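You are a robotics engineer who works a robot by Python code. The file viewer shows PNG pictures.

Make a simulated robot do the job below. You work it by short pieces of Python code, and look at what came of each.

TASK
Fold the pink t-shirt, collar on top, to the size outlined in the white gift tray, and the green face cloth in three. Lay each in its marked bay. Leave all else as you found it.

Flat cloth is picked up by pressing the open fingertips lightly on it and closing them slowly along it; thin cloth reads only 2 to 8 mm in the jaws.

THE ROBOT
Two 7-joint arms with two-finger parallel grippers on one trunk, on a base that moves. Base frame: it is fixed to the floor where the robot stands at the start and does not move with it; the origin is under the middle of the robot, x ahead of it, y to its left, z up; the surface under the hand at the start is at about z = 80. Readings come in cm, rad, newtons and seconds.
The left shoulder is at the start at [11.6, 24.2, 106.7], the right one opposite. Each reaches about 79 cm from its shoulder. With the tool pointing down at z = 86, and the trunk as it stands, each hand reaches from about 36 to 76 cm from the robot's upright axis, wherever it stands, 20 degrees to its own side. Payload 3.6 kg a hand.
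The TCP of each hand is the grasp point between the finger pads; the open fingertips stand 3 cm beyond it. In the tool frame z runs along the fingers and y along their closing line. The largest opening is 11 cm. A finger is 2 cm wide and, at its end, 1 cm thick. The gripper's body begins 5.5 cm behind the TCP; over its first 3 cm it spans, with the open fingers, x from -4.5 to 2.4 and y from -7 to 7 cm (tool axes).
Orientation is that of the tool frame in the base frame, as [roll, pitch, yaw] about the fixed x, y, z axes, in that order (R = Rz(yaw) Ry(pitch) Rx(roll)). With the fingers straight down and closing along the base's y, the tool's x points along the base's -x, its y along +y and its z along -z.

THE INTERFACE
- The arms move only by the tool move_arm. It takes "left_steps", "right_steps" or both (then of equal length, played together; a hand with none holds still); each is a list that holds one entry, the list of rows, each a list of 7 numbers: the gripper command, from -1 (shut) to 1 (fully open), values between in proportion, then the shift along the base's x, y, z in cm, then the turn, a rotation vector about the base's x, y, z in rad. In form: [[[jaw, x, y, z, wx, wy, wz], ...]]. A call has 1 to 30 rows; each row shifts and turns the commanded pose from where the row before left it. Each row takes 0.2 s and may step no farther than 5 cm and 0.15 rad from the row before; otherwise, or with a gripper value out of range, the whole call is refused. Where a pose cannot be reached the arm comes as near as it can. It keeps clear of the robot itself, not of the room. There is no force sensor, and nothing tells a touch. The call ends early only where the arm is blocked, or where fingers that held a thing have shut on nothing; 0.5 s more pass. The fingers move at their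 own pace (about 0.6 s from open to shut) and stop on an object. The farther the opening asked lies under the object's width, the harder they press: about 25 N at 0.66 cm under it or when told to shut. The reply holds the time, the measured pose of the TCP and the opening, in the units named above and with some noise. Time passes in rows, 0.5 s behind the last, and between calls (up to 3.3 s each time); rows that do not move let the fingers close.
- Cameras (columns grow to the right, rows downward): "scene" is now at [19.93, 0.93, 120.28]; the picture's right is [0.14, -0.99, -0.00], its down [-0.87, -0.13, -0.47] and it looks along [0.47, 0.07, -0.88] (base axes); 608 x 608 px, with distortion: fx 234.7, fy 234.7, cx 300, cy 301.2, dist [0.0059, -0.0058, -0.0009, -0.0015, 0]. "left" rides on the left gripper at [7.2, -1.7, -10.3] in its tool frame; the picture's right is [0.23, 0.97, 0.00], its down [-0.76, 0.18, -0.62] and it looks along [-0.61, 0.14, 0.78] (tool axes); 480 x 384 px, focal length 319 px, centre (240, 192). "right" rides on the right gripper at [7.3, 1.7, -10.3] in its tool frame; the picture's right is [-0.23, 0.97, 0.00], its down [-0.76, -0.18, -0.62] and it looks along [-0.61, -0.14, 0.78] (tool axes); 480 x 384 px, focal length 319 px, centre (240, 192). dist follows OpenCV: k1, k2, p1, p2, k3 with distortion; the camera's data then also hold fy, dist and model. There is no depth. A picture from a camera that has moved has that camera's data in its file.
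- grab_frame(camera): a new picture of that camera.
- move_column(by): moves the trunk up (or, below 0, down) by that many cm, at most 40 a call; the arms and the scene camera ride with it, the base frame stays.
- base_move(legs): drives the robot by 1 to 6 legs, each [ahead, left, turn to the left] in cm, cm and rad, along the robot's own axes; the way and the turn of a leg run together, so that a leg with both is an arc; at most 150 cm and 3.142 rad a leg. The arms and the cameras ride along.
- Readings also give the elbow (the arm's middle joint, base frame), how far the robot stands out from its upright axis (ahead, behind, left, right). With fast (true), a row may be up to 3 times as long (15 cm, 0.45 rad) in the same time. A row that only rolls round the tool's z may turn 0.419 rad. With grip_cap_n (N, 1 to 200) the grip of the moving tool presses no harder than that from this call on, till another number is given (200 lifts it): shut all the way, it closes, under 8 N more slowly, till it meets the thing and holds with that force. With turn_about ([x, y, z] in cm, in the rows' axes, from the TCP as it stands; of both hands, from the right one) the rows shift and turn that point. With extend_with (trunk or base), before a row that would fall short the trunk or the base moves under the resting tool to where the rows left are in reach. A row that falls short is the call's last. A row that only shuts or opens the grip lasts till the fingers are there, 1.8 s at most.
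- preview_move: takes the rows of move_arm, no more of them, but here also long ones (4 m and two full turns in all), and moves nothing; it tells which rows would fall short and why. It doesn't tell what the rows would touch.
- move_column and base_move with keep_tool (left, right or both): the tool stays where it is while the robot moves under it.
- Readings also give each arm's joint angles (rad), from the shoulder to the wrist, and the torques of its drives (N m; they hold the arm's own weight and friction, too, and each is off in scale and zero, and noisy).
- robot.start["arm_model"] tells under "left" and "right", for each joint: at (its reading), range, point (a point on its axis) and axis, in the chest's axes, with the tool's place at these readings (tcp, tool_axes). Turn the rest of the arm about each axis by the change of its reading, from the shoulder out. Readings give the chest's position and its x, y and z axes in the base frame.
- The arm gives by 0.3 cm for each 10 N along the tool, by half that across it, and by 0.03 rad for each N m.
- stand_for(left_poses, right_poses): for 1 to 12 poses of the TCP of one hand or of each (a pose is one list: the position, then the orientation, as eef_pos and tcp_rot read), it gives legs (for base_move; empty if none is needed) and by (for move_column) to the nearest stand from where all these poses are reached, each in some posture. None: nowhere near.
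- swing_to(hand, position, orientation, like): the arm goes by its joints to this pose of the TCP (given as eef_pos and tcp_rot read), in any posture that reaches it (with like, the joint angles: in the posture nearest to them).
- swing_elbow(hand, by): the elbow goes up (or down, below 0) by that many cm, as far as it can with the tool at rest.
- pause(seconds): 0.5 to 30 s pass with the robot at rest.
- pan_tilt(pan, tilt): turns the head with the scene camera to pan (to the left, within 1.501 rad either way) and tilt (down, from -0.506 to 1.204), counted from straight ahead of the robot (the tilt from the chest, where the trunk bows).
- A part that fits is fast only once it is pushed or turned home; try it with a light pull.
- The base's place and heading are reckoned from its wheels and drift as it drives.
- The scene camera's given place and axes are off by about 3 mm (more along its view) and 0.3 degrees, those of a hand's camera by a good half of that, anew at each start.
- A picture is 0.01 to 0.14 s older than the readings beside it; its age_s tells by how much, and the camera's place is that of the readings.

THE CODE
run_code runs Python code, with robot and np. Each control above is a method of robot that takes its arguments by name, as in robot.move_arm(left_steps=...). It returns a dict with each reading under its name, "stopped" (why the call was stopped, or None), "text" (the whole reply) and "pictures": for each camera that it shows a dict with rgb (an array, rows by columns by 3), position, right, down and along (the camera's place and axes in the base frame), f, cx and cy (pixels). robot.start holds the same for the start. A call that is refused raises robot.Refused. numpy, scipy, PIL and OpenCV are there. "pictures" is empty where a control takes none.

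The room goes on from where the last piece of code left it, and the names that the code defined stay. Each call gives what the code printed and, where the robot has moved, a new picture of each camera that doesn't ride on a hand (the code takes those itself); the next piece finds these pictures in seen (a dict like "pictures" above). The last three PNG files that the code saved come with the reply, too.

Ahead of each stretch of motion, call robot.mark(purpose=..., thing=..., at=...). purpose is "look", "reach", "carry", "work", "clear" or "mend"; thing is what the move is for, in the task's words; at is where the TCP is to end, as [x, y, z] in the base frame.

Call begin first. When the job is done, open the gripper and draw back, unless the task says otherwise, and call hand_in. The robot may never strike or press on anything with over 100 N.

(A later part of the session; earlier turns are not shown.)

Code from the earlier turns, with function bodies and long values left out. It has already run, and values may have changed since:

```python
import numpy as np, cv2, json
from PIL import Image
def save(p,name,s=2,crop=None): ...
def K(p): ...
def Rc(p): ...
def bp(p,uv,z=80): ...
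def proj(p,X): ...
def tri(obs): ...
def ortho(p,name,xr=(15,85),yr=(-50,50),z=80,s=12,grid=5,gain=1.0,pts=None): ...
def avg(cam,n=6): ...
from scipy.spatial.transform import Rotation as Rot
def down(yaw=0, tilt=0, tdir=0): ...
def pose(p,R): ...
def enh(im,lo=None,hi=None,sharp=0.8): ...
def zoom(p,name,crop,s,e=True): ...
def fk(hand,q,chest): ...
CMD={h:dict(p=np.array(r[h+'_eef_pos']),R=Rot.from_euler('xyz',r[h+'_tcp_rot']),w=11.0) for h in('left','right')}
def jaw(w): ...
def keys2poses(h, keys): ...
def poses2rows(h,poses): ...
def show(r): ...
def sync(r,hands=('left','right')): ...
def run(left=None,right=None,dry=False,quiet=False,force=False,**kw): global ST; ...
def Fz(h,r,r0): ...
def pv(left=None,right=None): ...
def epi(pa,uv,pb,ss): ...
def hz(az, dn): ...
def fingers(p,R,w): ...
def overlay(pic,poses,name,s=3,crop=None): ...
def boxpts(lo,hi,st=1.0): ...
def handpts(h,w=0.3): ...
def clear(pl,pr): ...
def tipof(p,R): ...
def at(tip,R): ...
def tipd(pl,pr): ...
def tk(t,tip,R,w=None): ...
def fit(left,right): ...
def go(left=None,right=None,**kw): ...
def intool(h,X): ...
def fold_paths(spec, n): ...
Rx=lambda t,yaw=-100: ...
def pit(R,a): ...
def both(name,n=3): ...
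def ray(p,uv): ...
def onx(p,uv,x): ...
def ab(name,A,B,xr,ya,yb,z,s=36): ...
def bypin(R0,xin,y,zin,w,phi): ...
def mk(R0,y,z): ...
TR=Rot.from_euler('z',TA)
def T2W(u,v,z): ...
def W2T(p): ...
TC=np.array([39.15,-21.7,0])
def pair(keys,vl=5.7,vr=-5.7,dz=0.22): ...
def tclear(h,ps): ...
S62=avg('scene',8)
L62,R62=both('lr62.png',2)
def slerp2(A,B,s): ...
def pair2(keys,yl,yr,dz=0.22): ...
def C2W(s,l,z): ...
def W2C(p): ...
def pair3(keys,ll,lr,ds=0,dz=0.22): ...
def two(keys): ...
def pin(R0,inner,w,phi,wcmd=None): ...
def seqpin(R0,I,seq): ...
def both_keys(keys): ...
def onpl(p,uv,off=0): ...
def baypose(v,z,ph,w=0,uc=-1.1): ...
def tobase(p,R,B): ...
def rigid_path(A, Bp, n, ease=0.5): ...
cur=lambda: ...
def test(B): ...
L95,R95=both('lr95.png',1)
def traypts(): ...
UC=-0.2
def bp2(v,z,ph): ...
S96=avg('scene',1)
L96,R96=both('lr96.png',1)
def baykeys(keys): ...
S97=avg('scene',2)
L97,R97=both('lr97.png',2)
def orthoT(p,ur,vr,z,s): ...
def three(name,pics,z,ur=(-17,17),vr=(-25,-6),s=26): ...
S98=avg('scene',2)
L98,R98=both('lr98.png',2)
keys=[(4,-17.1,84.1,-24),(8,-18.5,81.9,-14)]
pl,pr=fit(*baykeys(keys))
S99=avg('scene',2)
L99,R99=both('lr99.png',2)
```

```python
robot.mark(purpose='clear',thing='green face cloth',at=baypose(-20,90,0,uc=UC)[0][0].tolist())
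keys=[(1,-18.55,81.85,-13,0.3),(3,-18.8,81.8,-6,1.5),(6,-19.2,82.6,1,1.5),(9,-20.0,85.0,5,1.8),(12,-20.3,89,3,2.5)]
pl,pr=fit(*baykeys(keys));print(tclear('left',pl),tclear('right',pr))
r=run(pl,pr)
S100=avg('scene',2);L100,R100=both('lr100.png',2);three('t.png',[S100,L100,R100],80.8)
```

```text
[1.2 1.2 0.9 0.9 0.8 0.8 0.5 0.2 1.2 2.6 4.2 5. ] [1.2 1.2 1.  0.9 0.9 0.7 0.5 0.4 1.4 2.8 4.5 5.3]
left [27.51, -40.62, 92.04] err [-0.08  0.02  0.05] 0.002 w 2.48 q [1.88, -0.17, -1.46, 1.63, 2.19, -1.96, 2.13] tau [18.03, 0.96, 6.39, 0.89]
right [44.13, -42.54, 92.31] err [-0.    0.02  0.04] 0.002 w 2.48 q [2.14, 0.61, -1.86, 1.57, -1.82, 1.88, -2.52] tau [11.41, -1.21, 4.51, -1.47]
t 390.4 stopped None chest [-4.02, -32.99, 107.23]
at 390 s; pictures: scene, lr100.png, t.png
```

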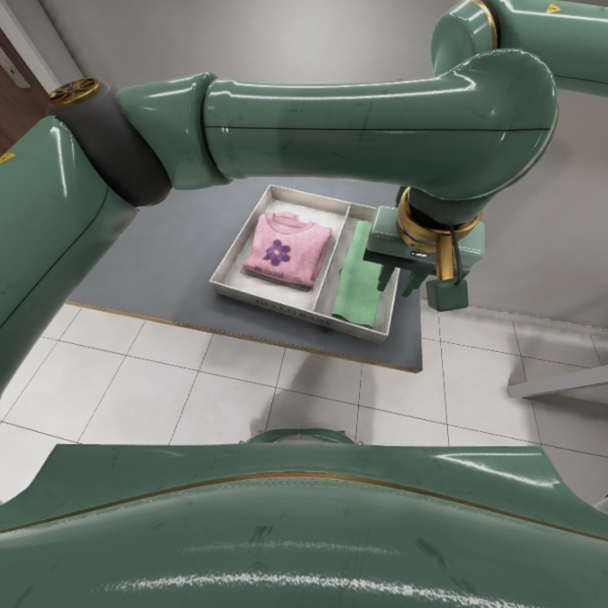

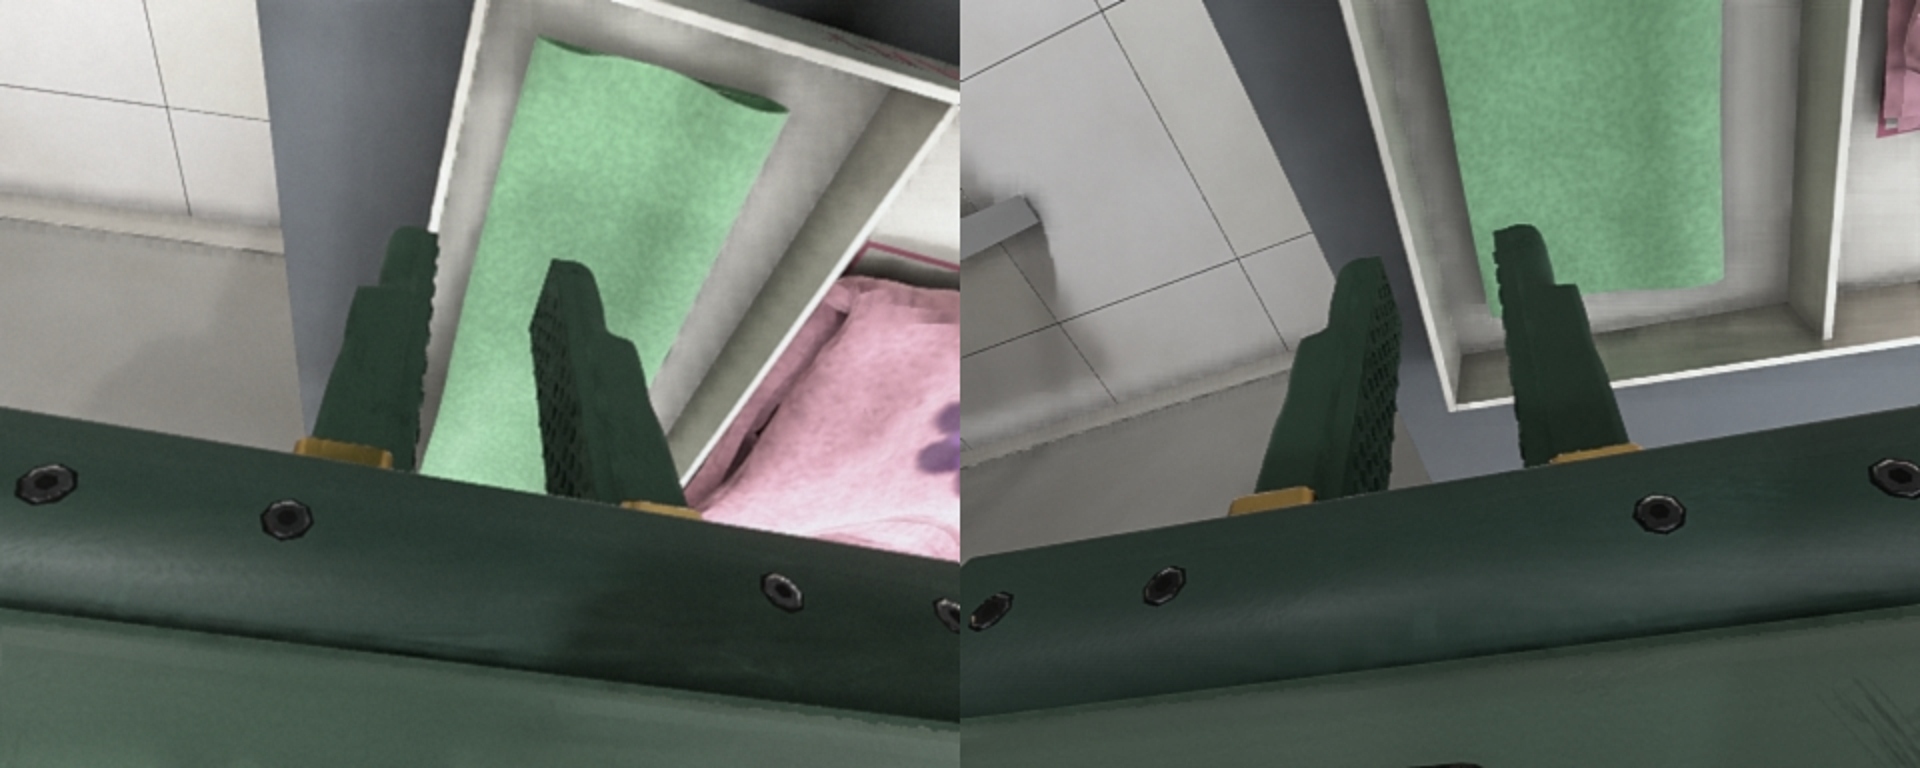

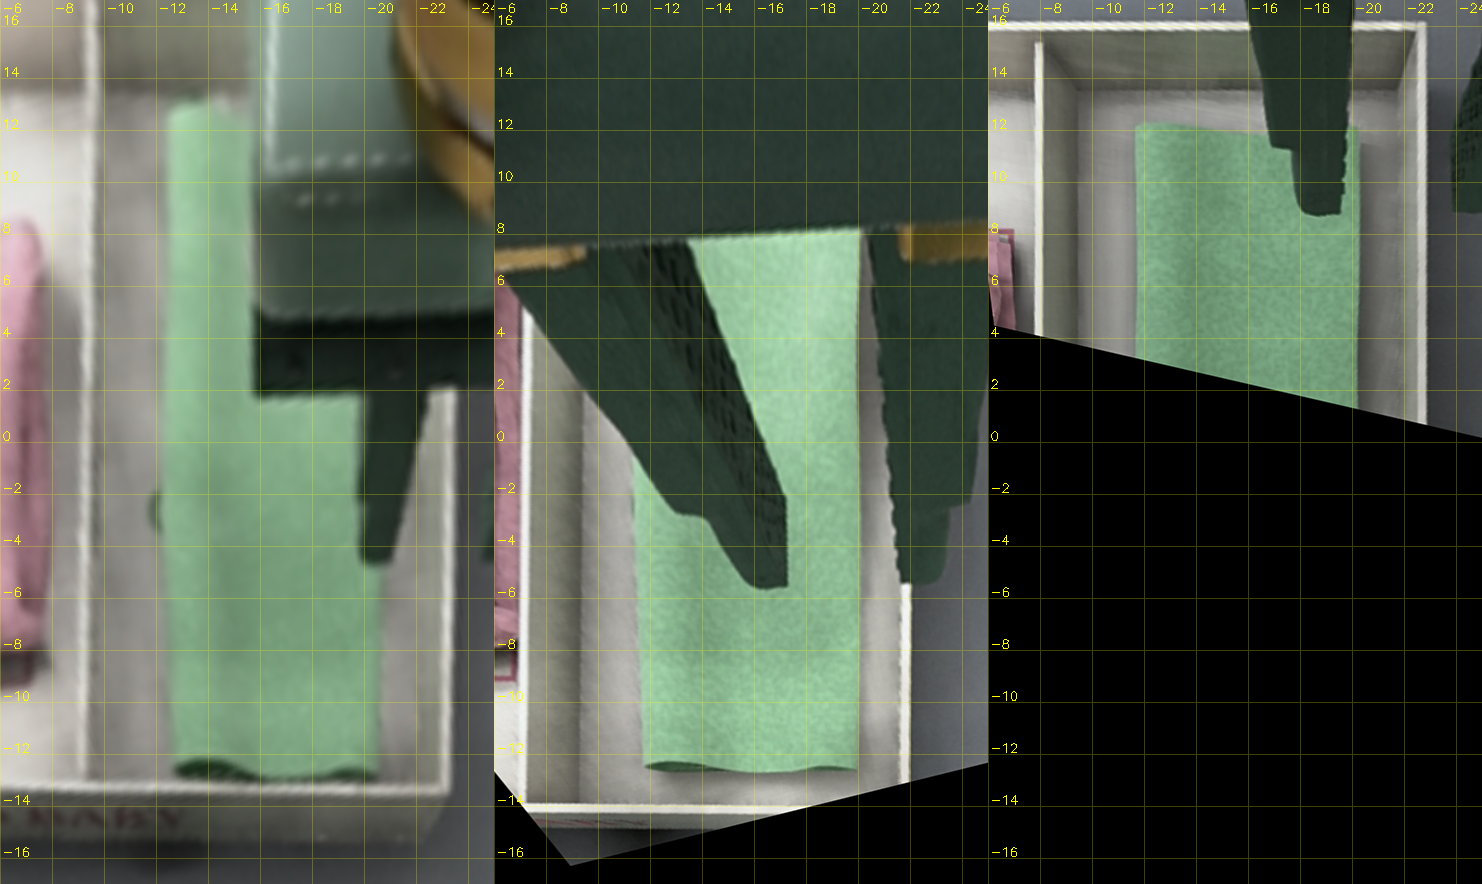

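```python
Image.fromarray(np.hstack([orthoT(p,(-12,13),(-11,11),81.8,28) for p in (S96,L95,R95)])).save('t.png')
zoom(R98,'z1.png',(290,0,480,120),6);zoom(L98,'z2.png',(280,70,460,260),5)
```

```text
at 390 s; pictures: t.png, z1.png, z2.png
```

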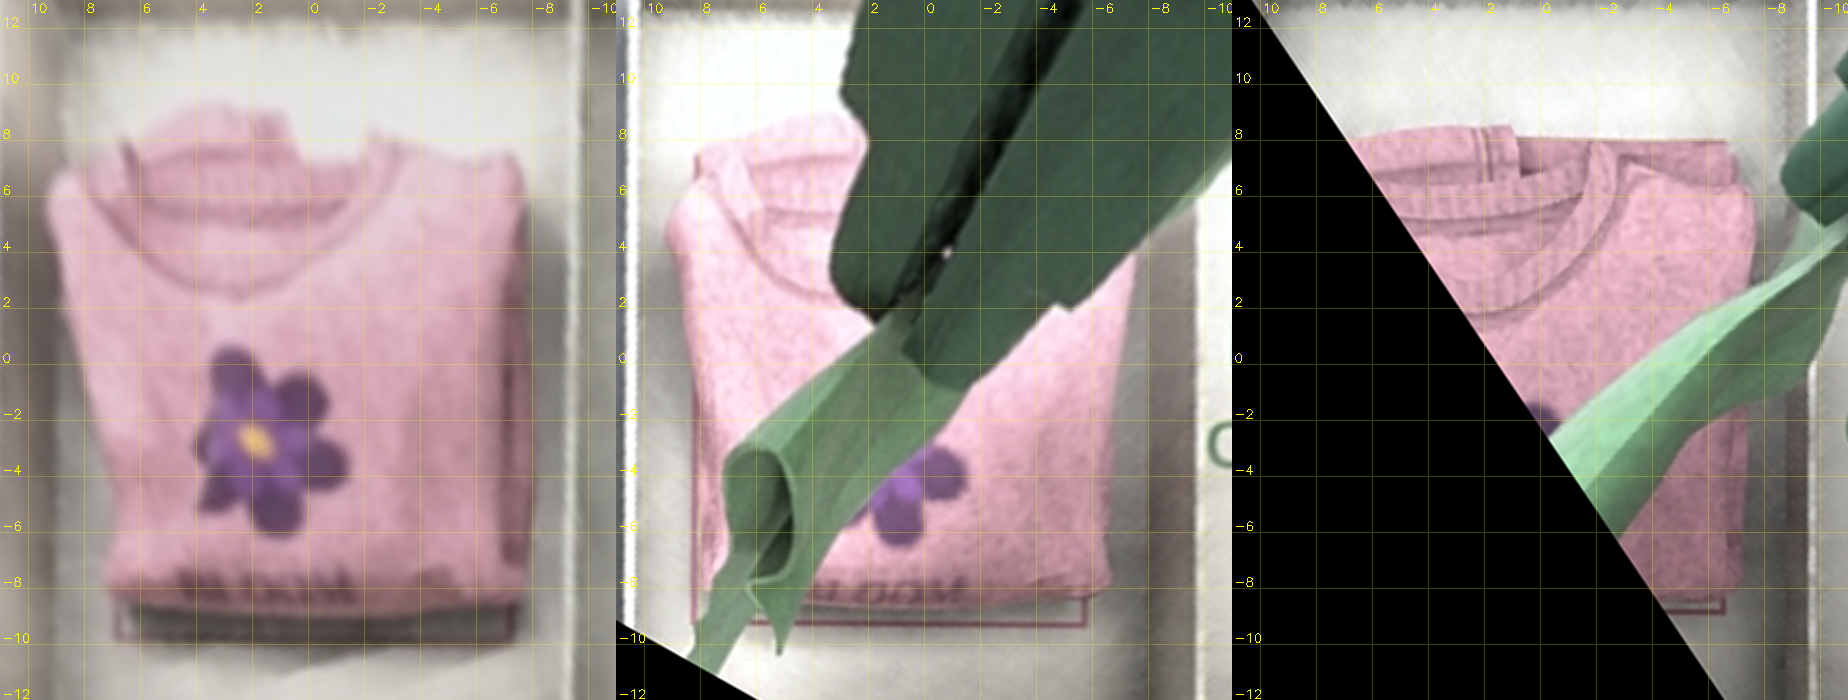

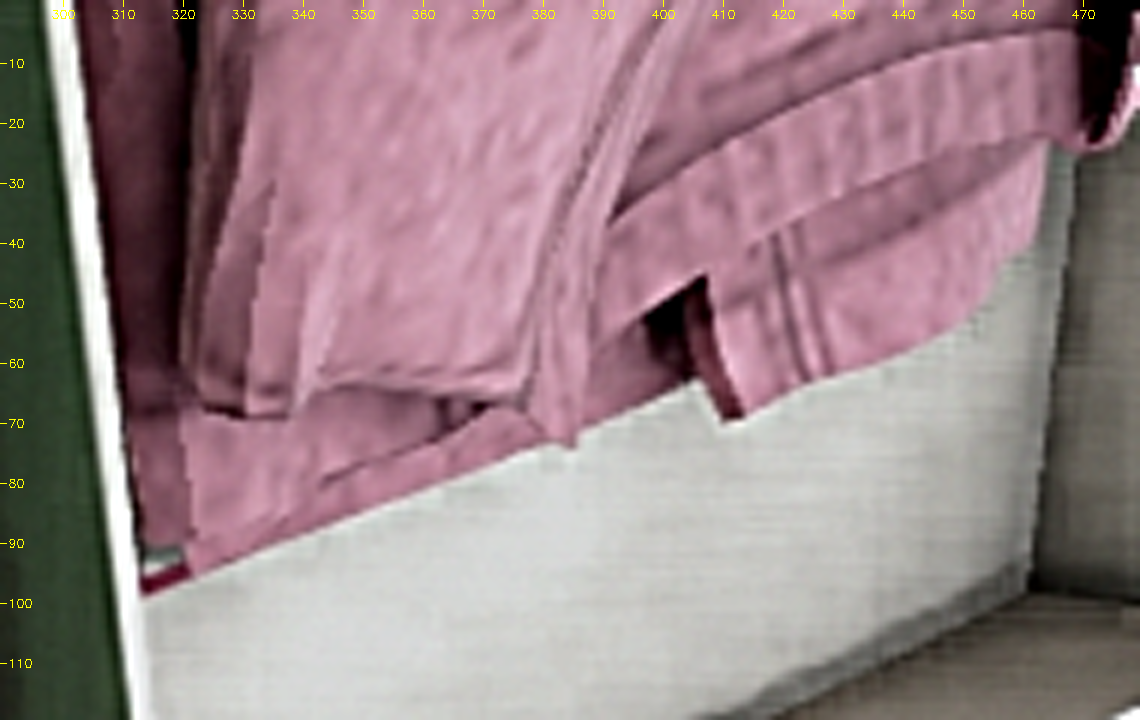

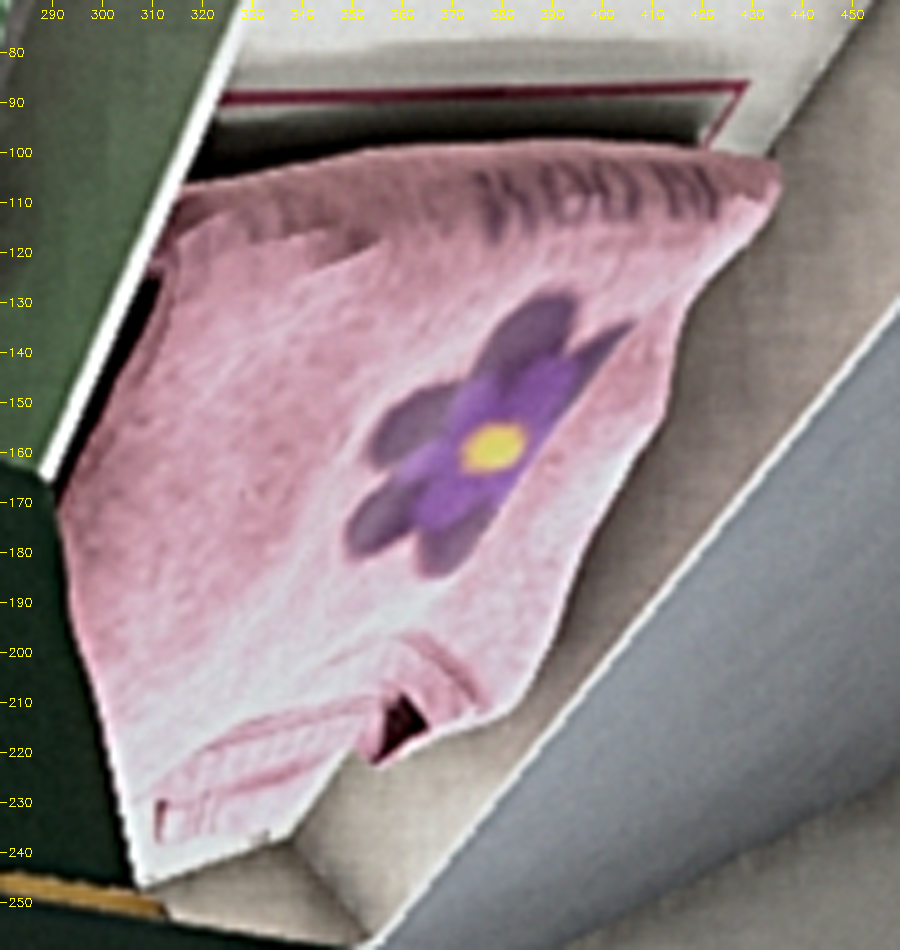

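```python
def ctr(p,box):
    im=p['rgb'][box[1]:box[3],box[0]:box[2]].astype(float);m=(im[...,0]-im[...,2]>25)&(im[...,1]-im[...,2]>12)
    ys,xs=np.nonzero(m);return (xs.mean()+box[0],ys.mean()+box[1])
o=[(L98,ctr(L98,(368,148,390,168))),(L97,ctr(L97,(388,192,410,212))),(S96,(276.5,252.3))]
X,e=tri(o);print('flower',W2T(X).round(2),e)
def cornerpx(p,u,v): return tuple(proj(p,T2W(u,v,81.8)))
print('left shoulder',W2T(tri([(S96,cornerpx(S96,5.8,9.3)),(L95,cornerpx(L95,4.9,9.15))])[0]).round(2))
print('right shoulder',W2T(tri([(S96,cornerpx(S96,7.5,-7.4)),(R95,cornerpx(R95,6.3,-7.4)),(R98,(324,67))])[0]).round(2))
print('collar tip R',W2T(tri([(R97,(407,84.5)),(R98,(385,74))])[0]).round(2),'flap',W2T(tri([(R97,(459,82.5)),(R98,(411,69.5))])[0]).round(2))
# earlier stand, other odometry: left shoulder seen from above
print([ (z,W2T(bp(R62,(165,81),z)).round(1).tolist(),W2T(bp(S62,(404,259),z)).round(1).tolist(),W2T(bp(R62,(208,106),80.3)).round(1).tolist()) for z in (82,83,84)])
```

```text
flower [-4.18  1.16 83.76] [0.15, 0.25, 0.19]
left shoulder [ 4.9   9.04 82.33]
right shoulder [ 6.01 -7.38 83.05]
collar tip R [ 7.89 -1.8  82.48] flap [ 8.44  1.14 82.22]
[(82, [4.6, 8.1, 82.0], [6.8, 7.2, 82.0], [8.7, 6.9, 80.3]), (83, [4.5, 8.3, 83.0], [6.0, 7.6, 83.0], [8.7, 6.9, 80.3]), (84, [4.5, 8.4, 84.0], [5.1, 8.1, 84.0], [8.7, 6.9, 80.3])]
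at 390 s; pictures: none, as the robot has not moved
```

```python
from scipy.ndimage import gaussian_filter
ur=(-10,10);vr=(-9,10);s=10
U,V=np.meshgrid(ur[1]-(np.arange(200)+.5)/s,vr[1]-(np.arange(190)+.5)/s,indexing='ij')
def samp(p,z):
    P=TC+TR.apply(np.c_[U.ravel(),V.ravel(),np.full(U.size,z)]);uv=proj(p,P).reshape(*U.shape,2).astype(np.float32)
    g=p['rgb'].astype(np.float32);im=cv2.remap(g,uv[...,0],uv[...,1],cv2.INTER_LINEAR)
    ok=(im[...,0]>im[...,1]+5)|(im[...,2]>im[...,1]+5);l=im[...,1];l=gaussian_filter(l,.8)-gaussian_filter(l,4)
    return l,ok
zs=np.arange(81,85.1,.1);C=[]
prs=[(L96,L97),(L97,L98),(L97,L100),(L98,L99),(R95,R97),(L95,L96)]
for z in zs:
    num=0;den=0
    for a,b_ in prs:
        (A,ma),(B,mb)=samp(a,z),samp(b_,z);m=(ma&mb).astype(np.float32);G=lambda x:gaussian_filter(x,6)
        w=G(m);n=G(A*B*m)/np.sqrt(G(A*A*m)*G(B*B*m)+1e-3);num=num+n*w;den=den+w
    C.append(num/(den+.3))
C=np.array(C);Hm=zs[C.argmax(0)];Q=C.max(0)
print('v:   ',' '.join('%4.0f'%v for v in V[0,20::15]))
for i in range(20,190,15): print('%4.0f '%U[i,0],' '.join('%4.1f'%(Hm[i,j]-80.3) if Q[i,j]>.25 else '   .' for j in range(20,190,15)))
```

```text
v:       8    6    5    3    2    0   -1   -3   -4   -6   -7   -9
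   8   0.9    .  2.0    .    .  1.8  1.7  2.2  1.1  0.7  0.7    .
   6     .  2.8  1.9  1.8    .  1.9  2.1  2.5  2.8  2.1  1.7  0.9
   5   1.8  3.0  1.8  1.9    .  2.0  2.4  2.8  2.9  3.4  3.3  2.3
   3   2.1  2.1  2.4  2.3  2.5  2.2  2.5  1.4    .    .    .  3.9
   2   3.3  1.2  1.0  1.9  2.9  2.9  2.9  1.4  1.1  3.0  3.0  4.0
   0   3.0  3.0  0.9  2.4  2.9  3.1  3.3  3.5  1.0  3.3  4.5  4.5
  -1   3.0  2.9  1.1  3.3  3.0  3.1  2.8  3.2  1.2  3.2  4.5  3.2
  -3   3.0  3.0  1.4  3.2  2.6  2.8  2.8  3.1  3.3  2.7  4.5  3.2
  -4   1.8  3.0  0.7  4.7  3.0  2.9  2.6  2.8  2.8  2.5  1.7  3.1
  -6   0.7  2.1  0.7  3.2  3.2  2.8  2.9  3.0  2.4  1.7  1.6  3.2
  -7     .  2.4  2.8  3.2  3.0  3.0  3.0  3.2  2.5  1.8  1.7  3.2
  -9     .    .  3.1  2.4  2.5  2.0  2.0  1.6  1.3  1.1  0.7  3.2
at 390 s; pictures: none, as the robot has not moved
```

```python
RL=Rot.from_euler('z',0.205)*down(0);
L=[tk(3,(26.5,-34,94),CMD['left']['R'],3),tk(8,(24,-14,98),down(0.05),8),tk(12,(22,0,99),down(0.2),11)]
R_=[tk(3,(42,-45,94),CMD['right']['R'],3),tk(8,(35,-55,98),down(0.0),9),tk(12,(30,-62,99),down(0.1),11)]
pl,pr=fit(L,R_)
print(len(pl),len(pr),clear(pl,pr))
run(pl,pr,dry=True)
p=avg('scene',4);save(p,'s.png',2)
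```

```text
12 12 [ 3.8  4.   4.2  4.6  9.6 16.  21.7 27.5 34.  40.9 46.1 48.3]
left max step 4.64 0.043 n 12
right max step 2.96 0.044 n 12
PREVIEW every row is in reach
at 390 s; pictures: scene, s.png
```

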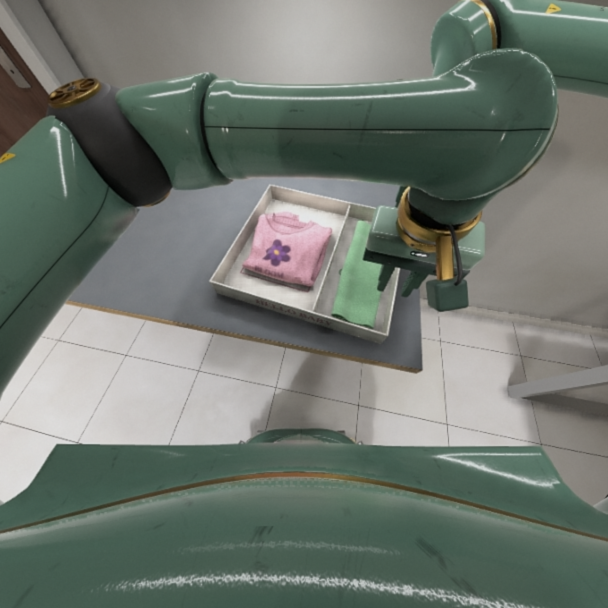

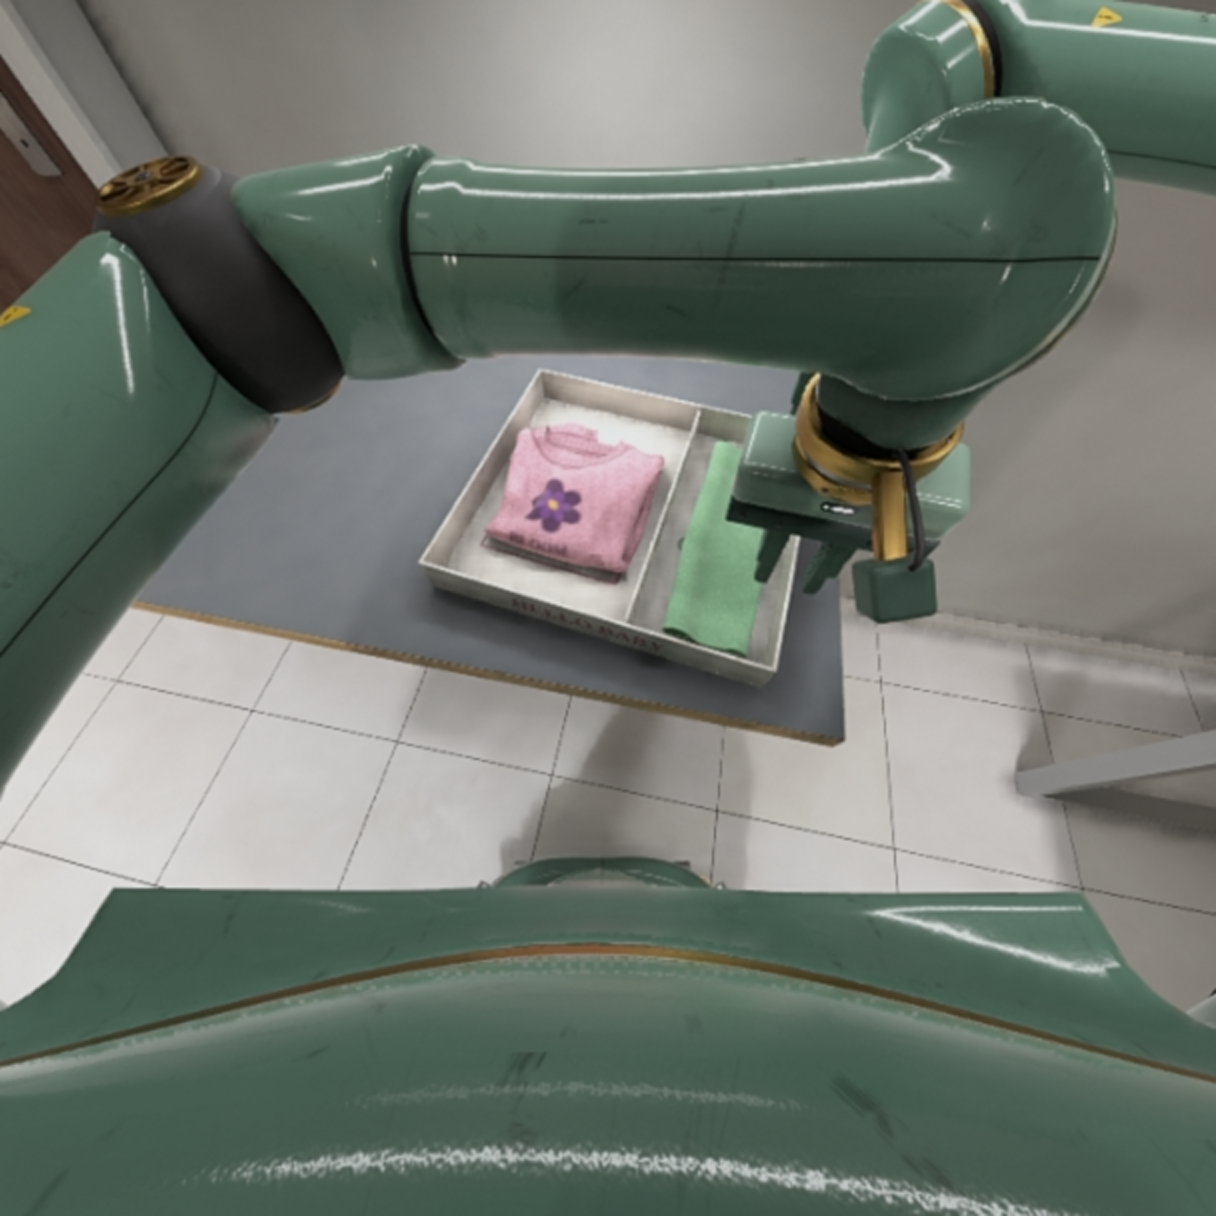

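```python
L=[tk(3,(26.5,-33,94),CMD['left']['R'],3),tk(8,(24,-13,98),down(0.05),8),tk(12,(23,0,99),down(0.2),11)]
R_=[tk(3,(43.8,-44,93),CMD['right']['R'],3),tk(8,(40,-50,97),down(-0.05),9),tk(12,(37,-53,98),down(0.0),11)]
pl,pr=fit(L,R_)
print(len(pl),clear(pl,pr))
robot.mark(purpose='clear',thing='green face cloth and white gift tray',at=[float(x) for x in pl[-1][0]])
r=run(pl,pr)
p=avg('scene',8)
zoom(p,'z.png',(190,160,430,360),5,False)
o=orthoT(p,(-17,17),(-25,13),81.5,24);Image.fromarray(o).save('o.png')
```

```text
12 [ 4.   5.   5.9  6.4  9.6 14.7 20.3 24.9 29.5 34.6 38.7 40.4]
left [22.91, 0.01, 102.06] err [-0.09  0.01  0.06] 0.003 w 10.96 q [2.15, 1.08, -1.44, 2.13, 2.78, -2.32, 1.96] tau [14.92, -1.74, 5.57, -0.57]
right [37.0, -53.02, 101.1] err [ 0.   -0.02  0.1 ] 0.008 w 10.96 q [2.45, 1.04, -1.87, 2.02, -1.88, 2.03, -2.66] tau [7.73, -6.87, 4.23, -2.0]
t 393.3 stopped None chest [-4.08, -32.99, 107.37]
at 393 s; pictures: scene, z.png, o.png
```

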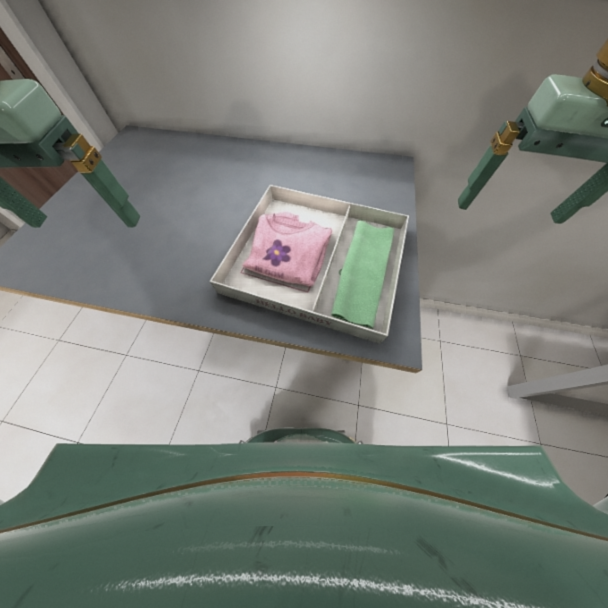

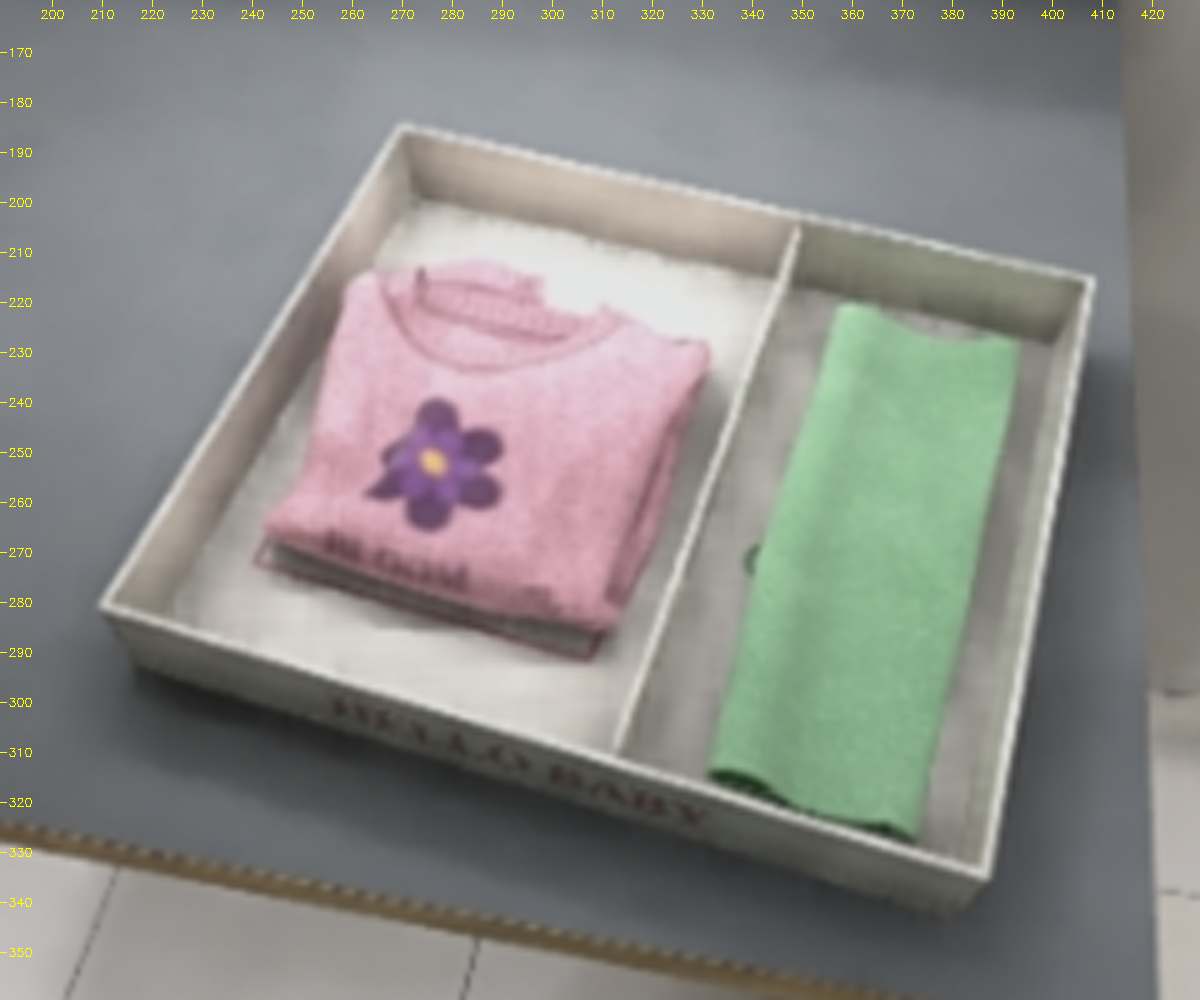

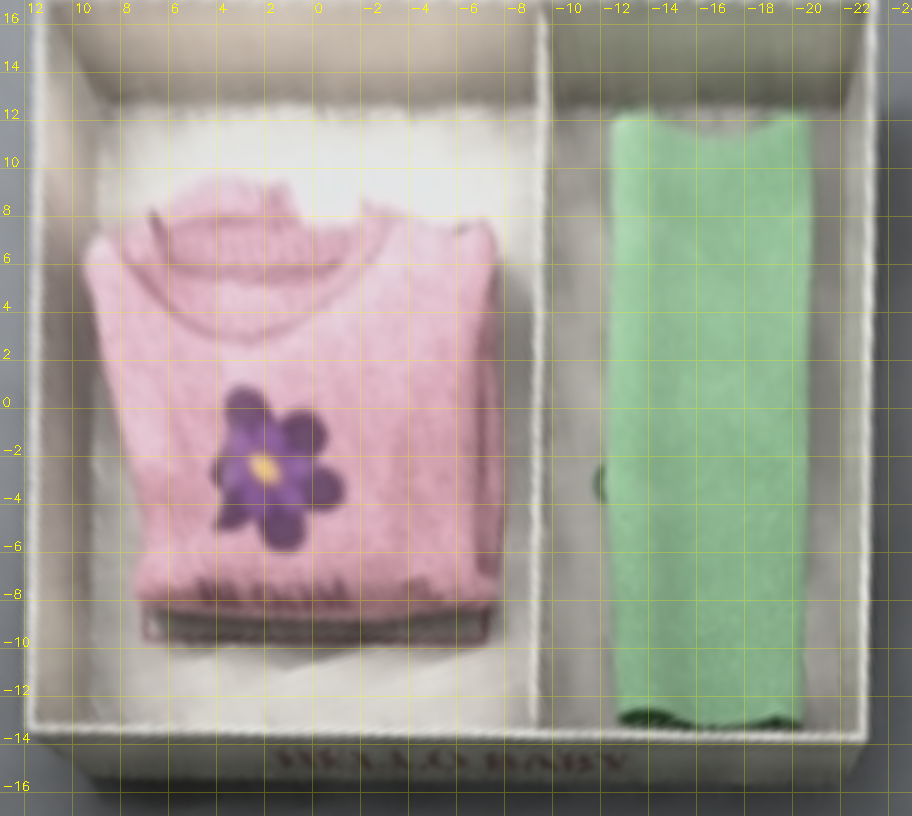

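Request:
hand_in()

```text
Handed in.
```

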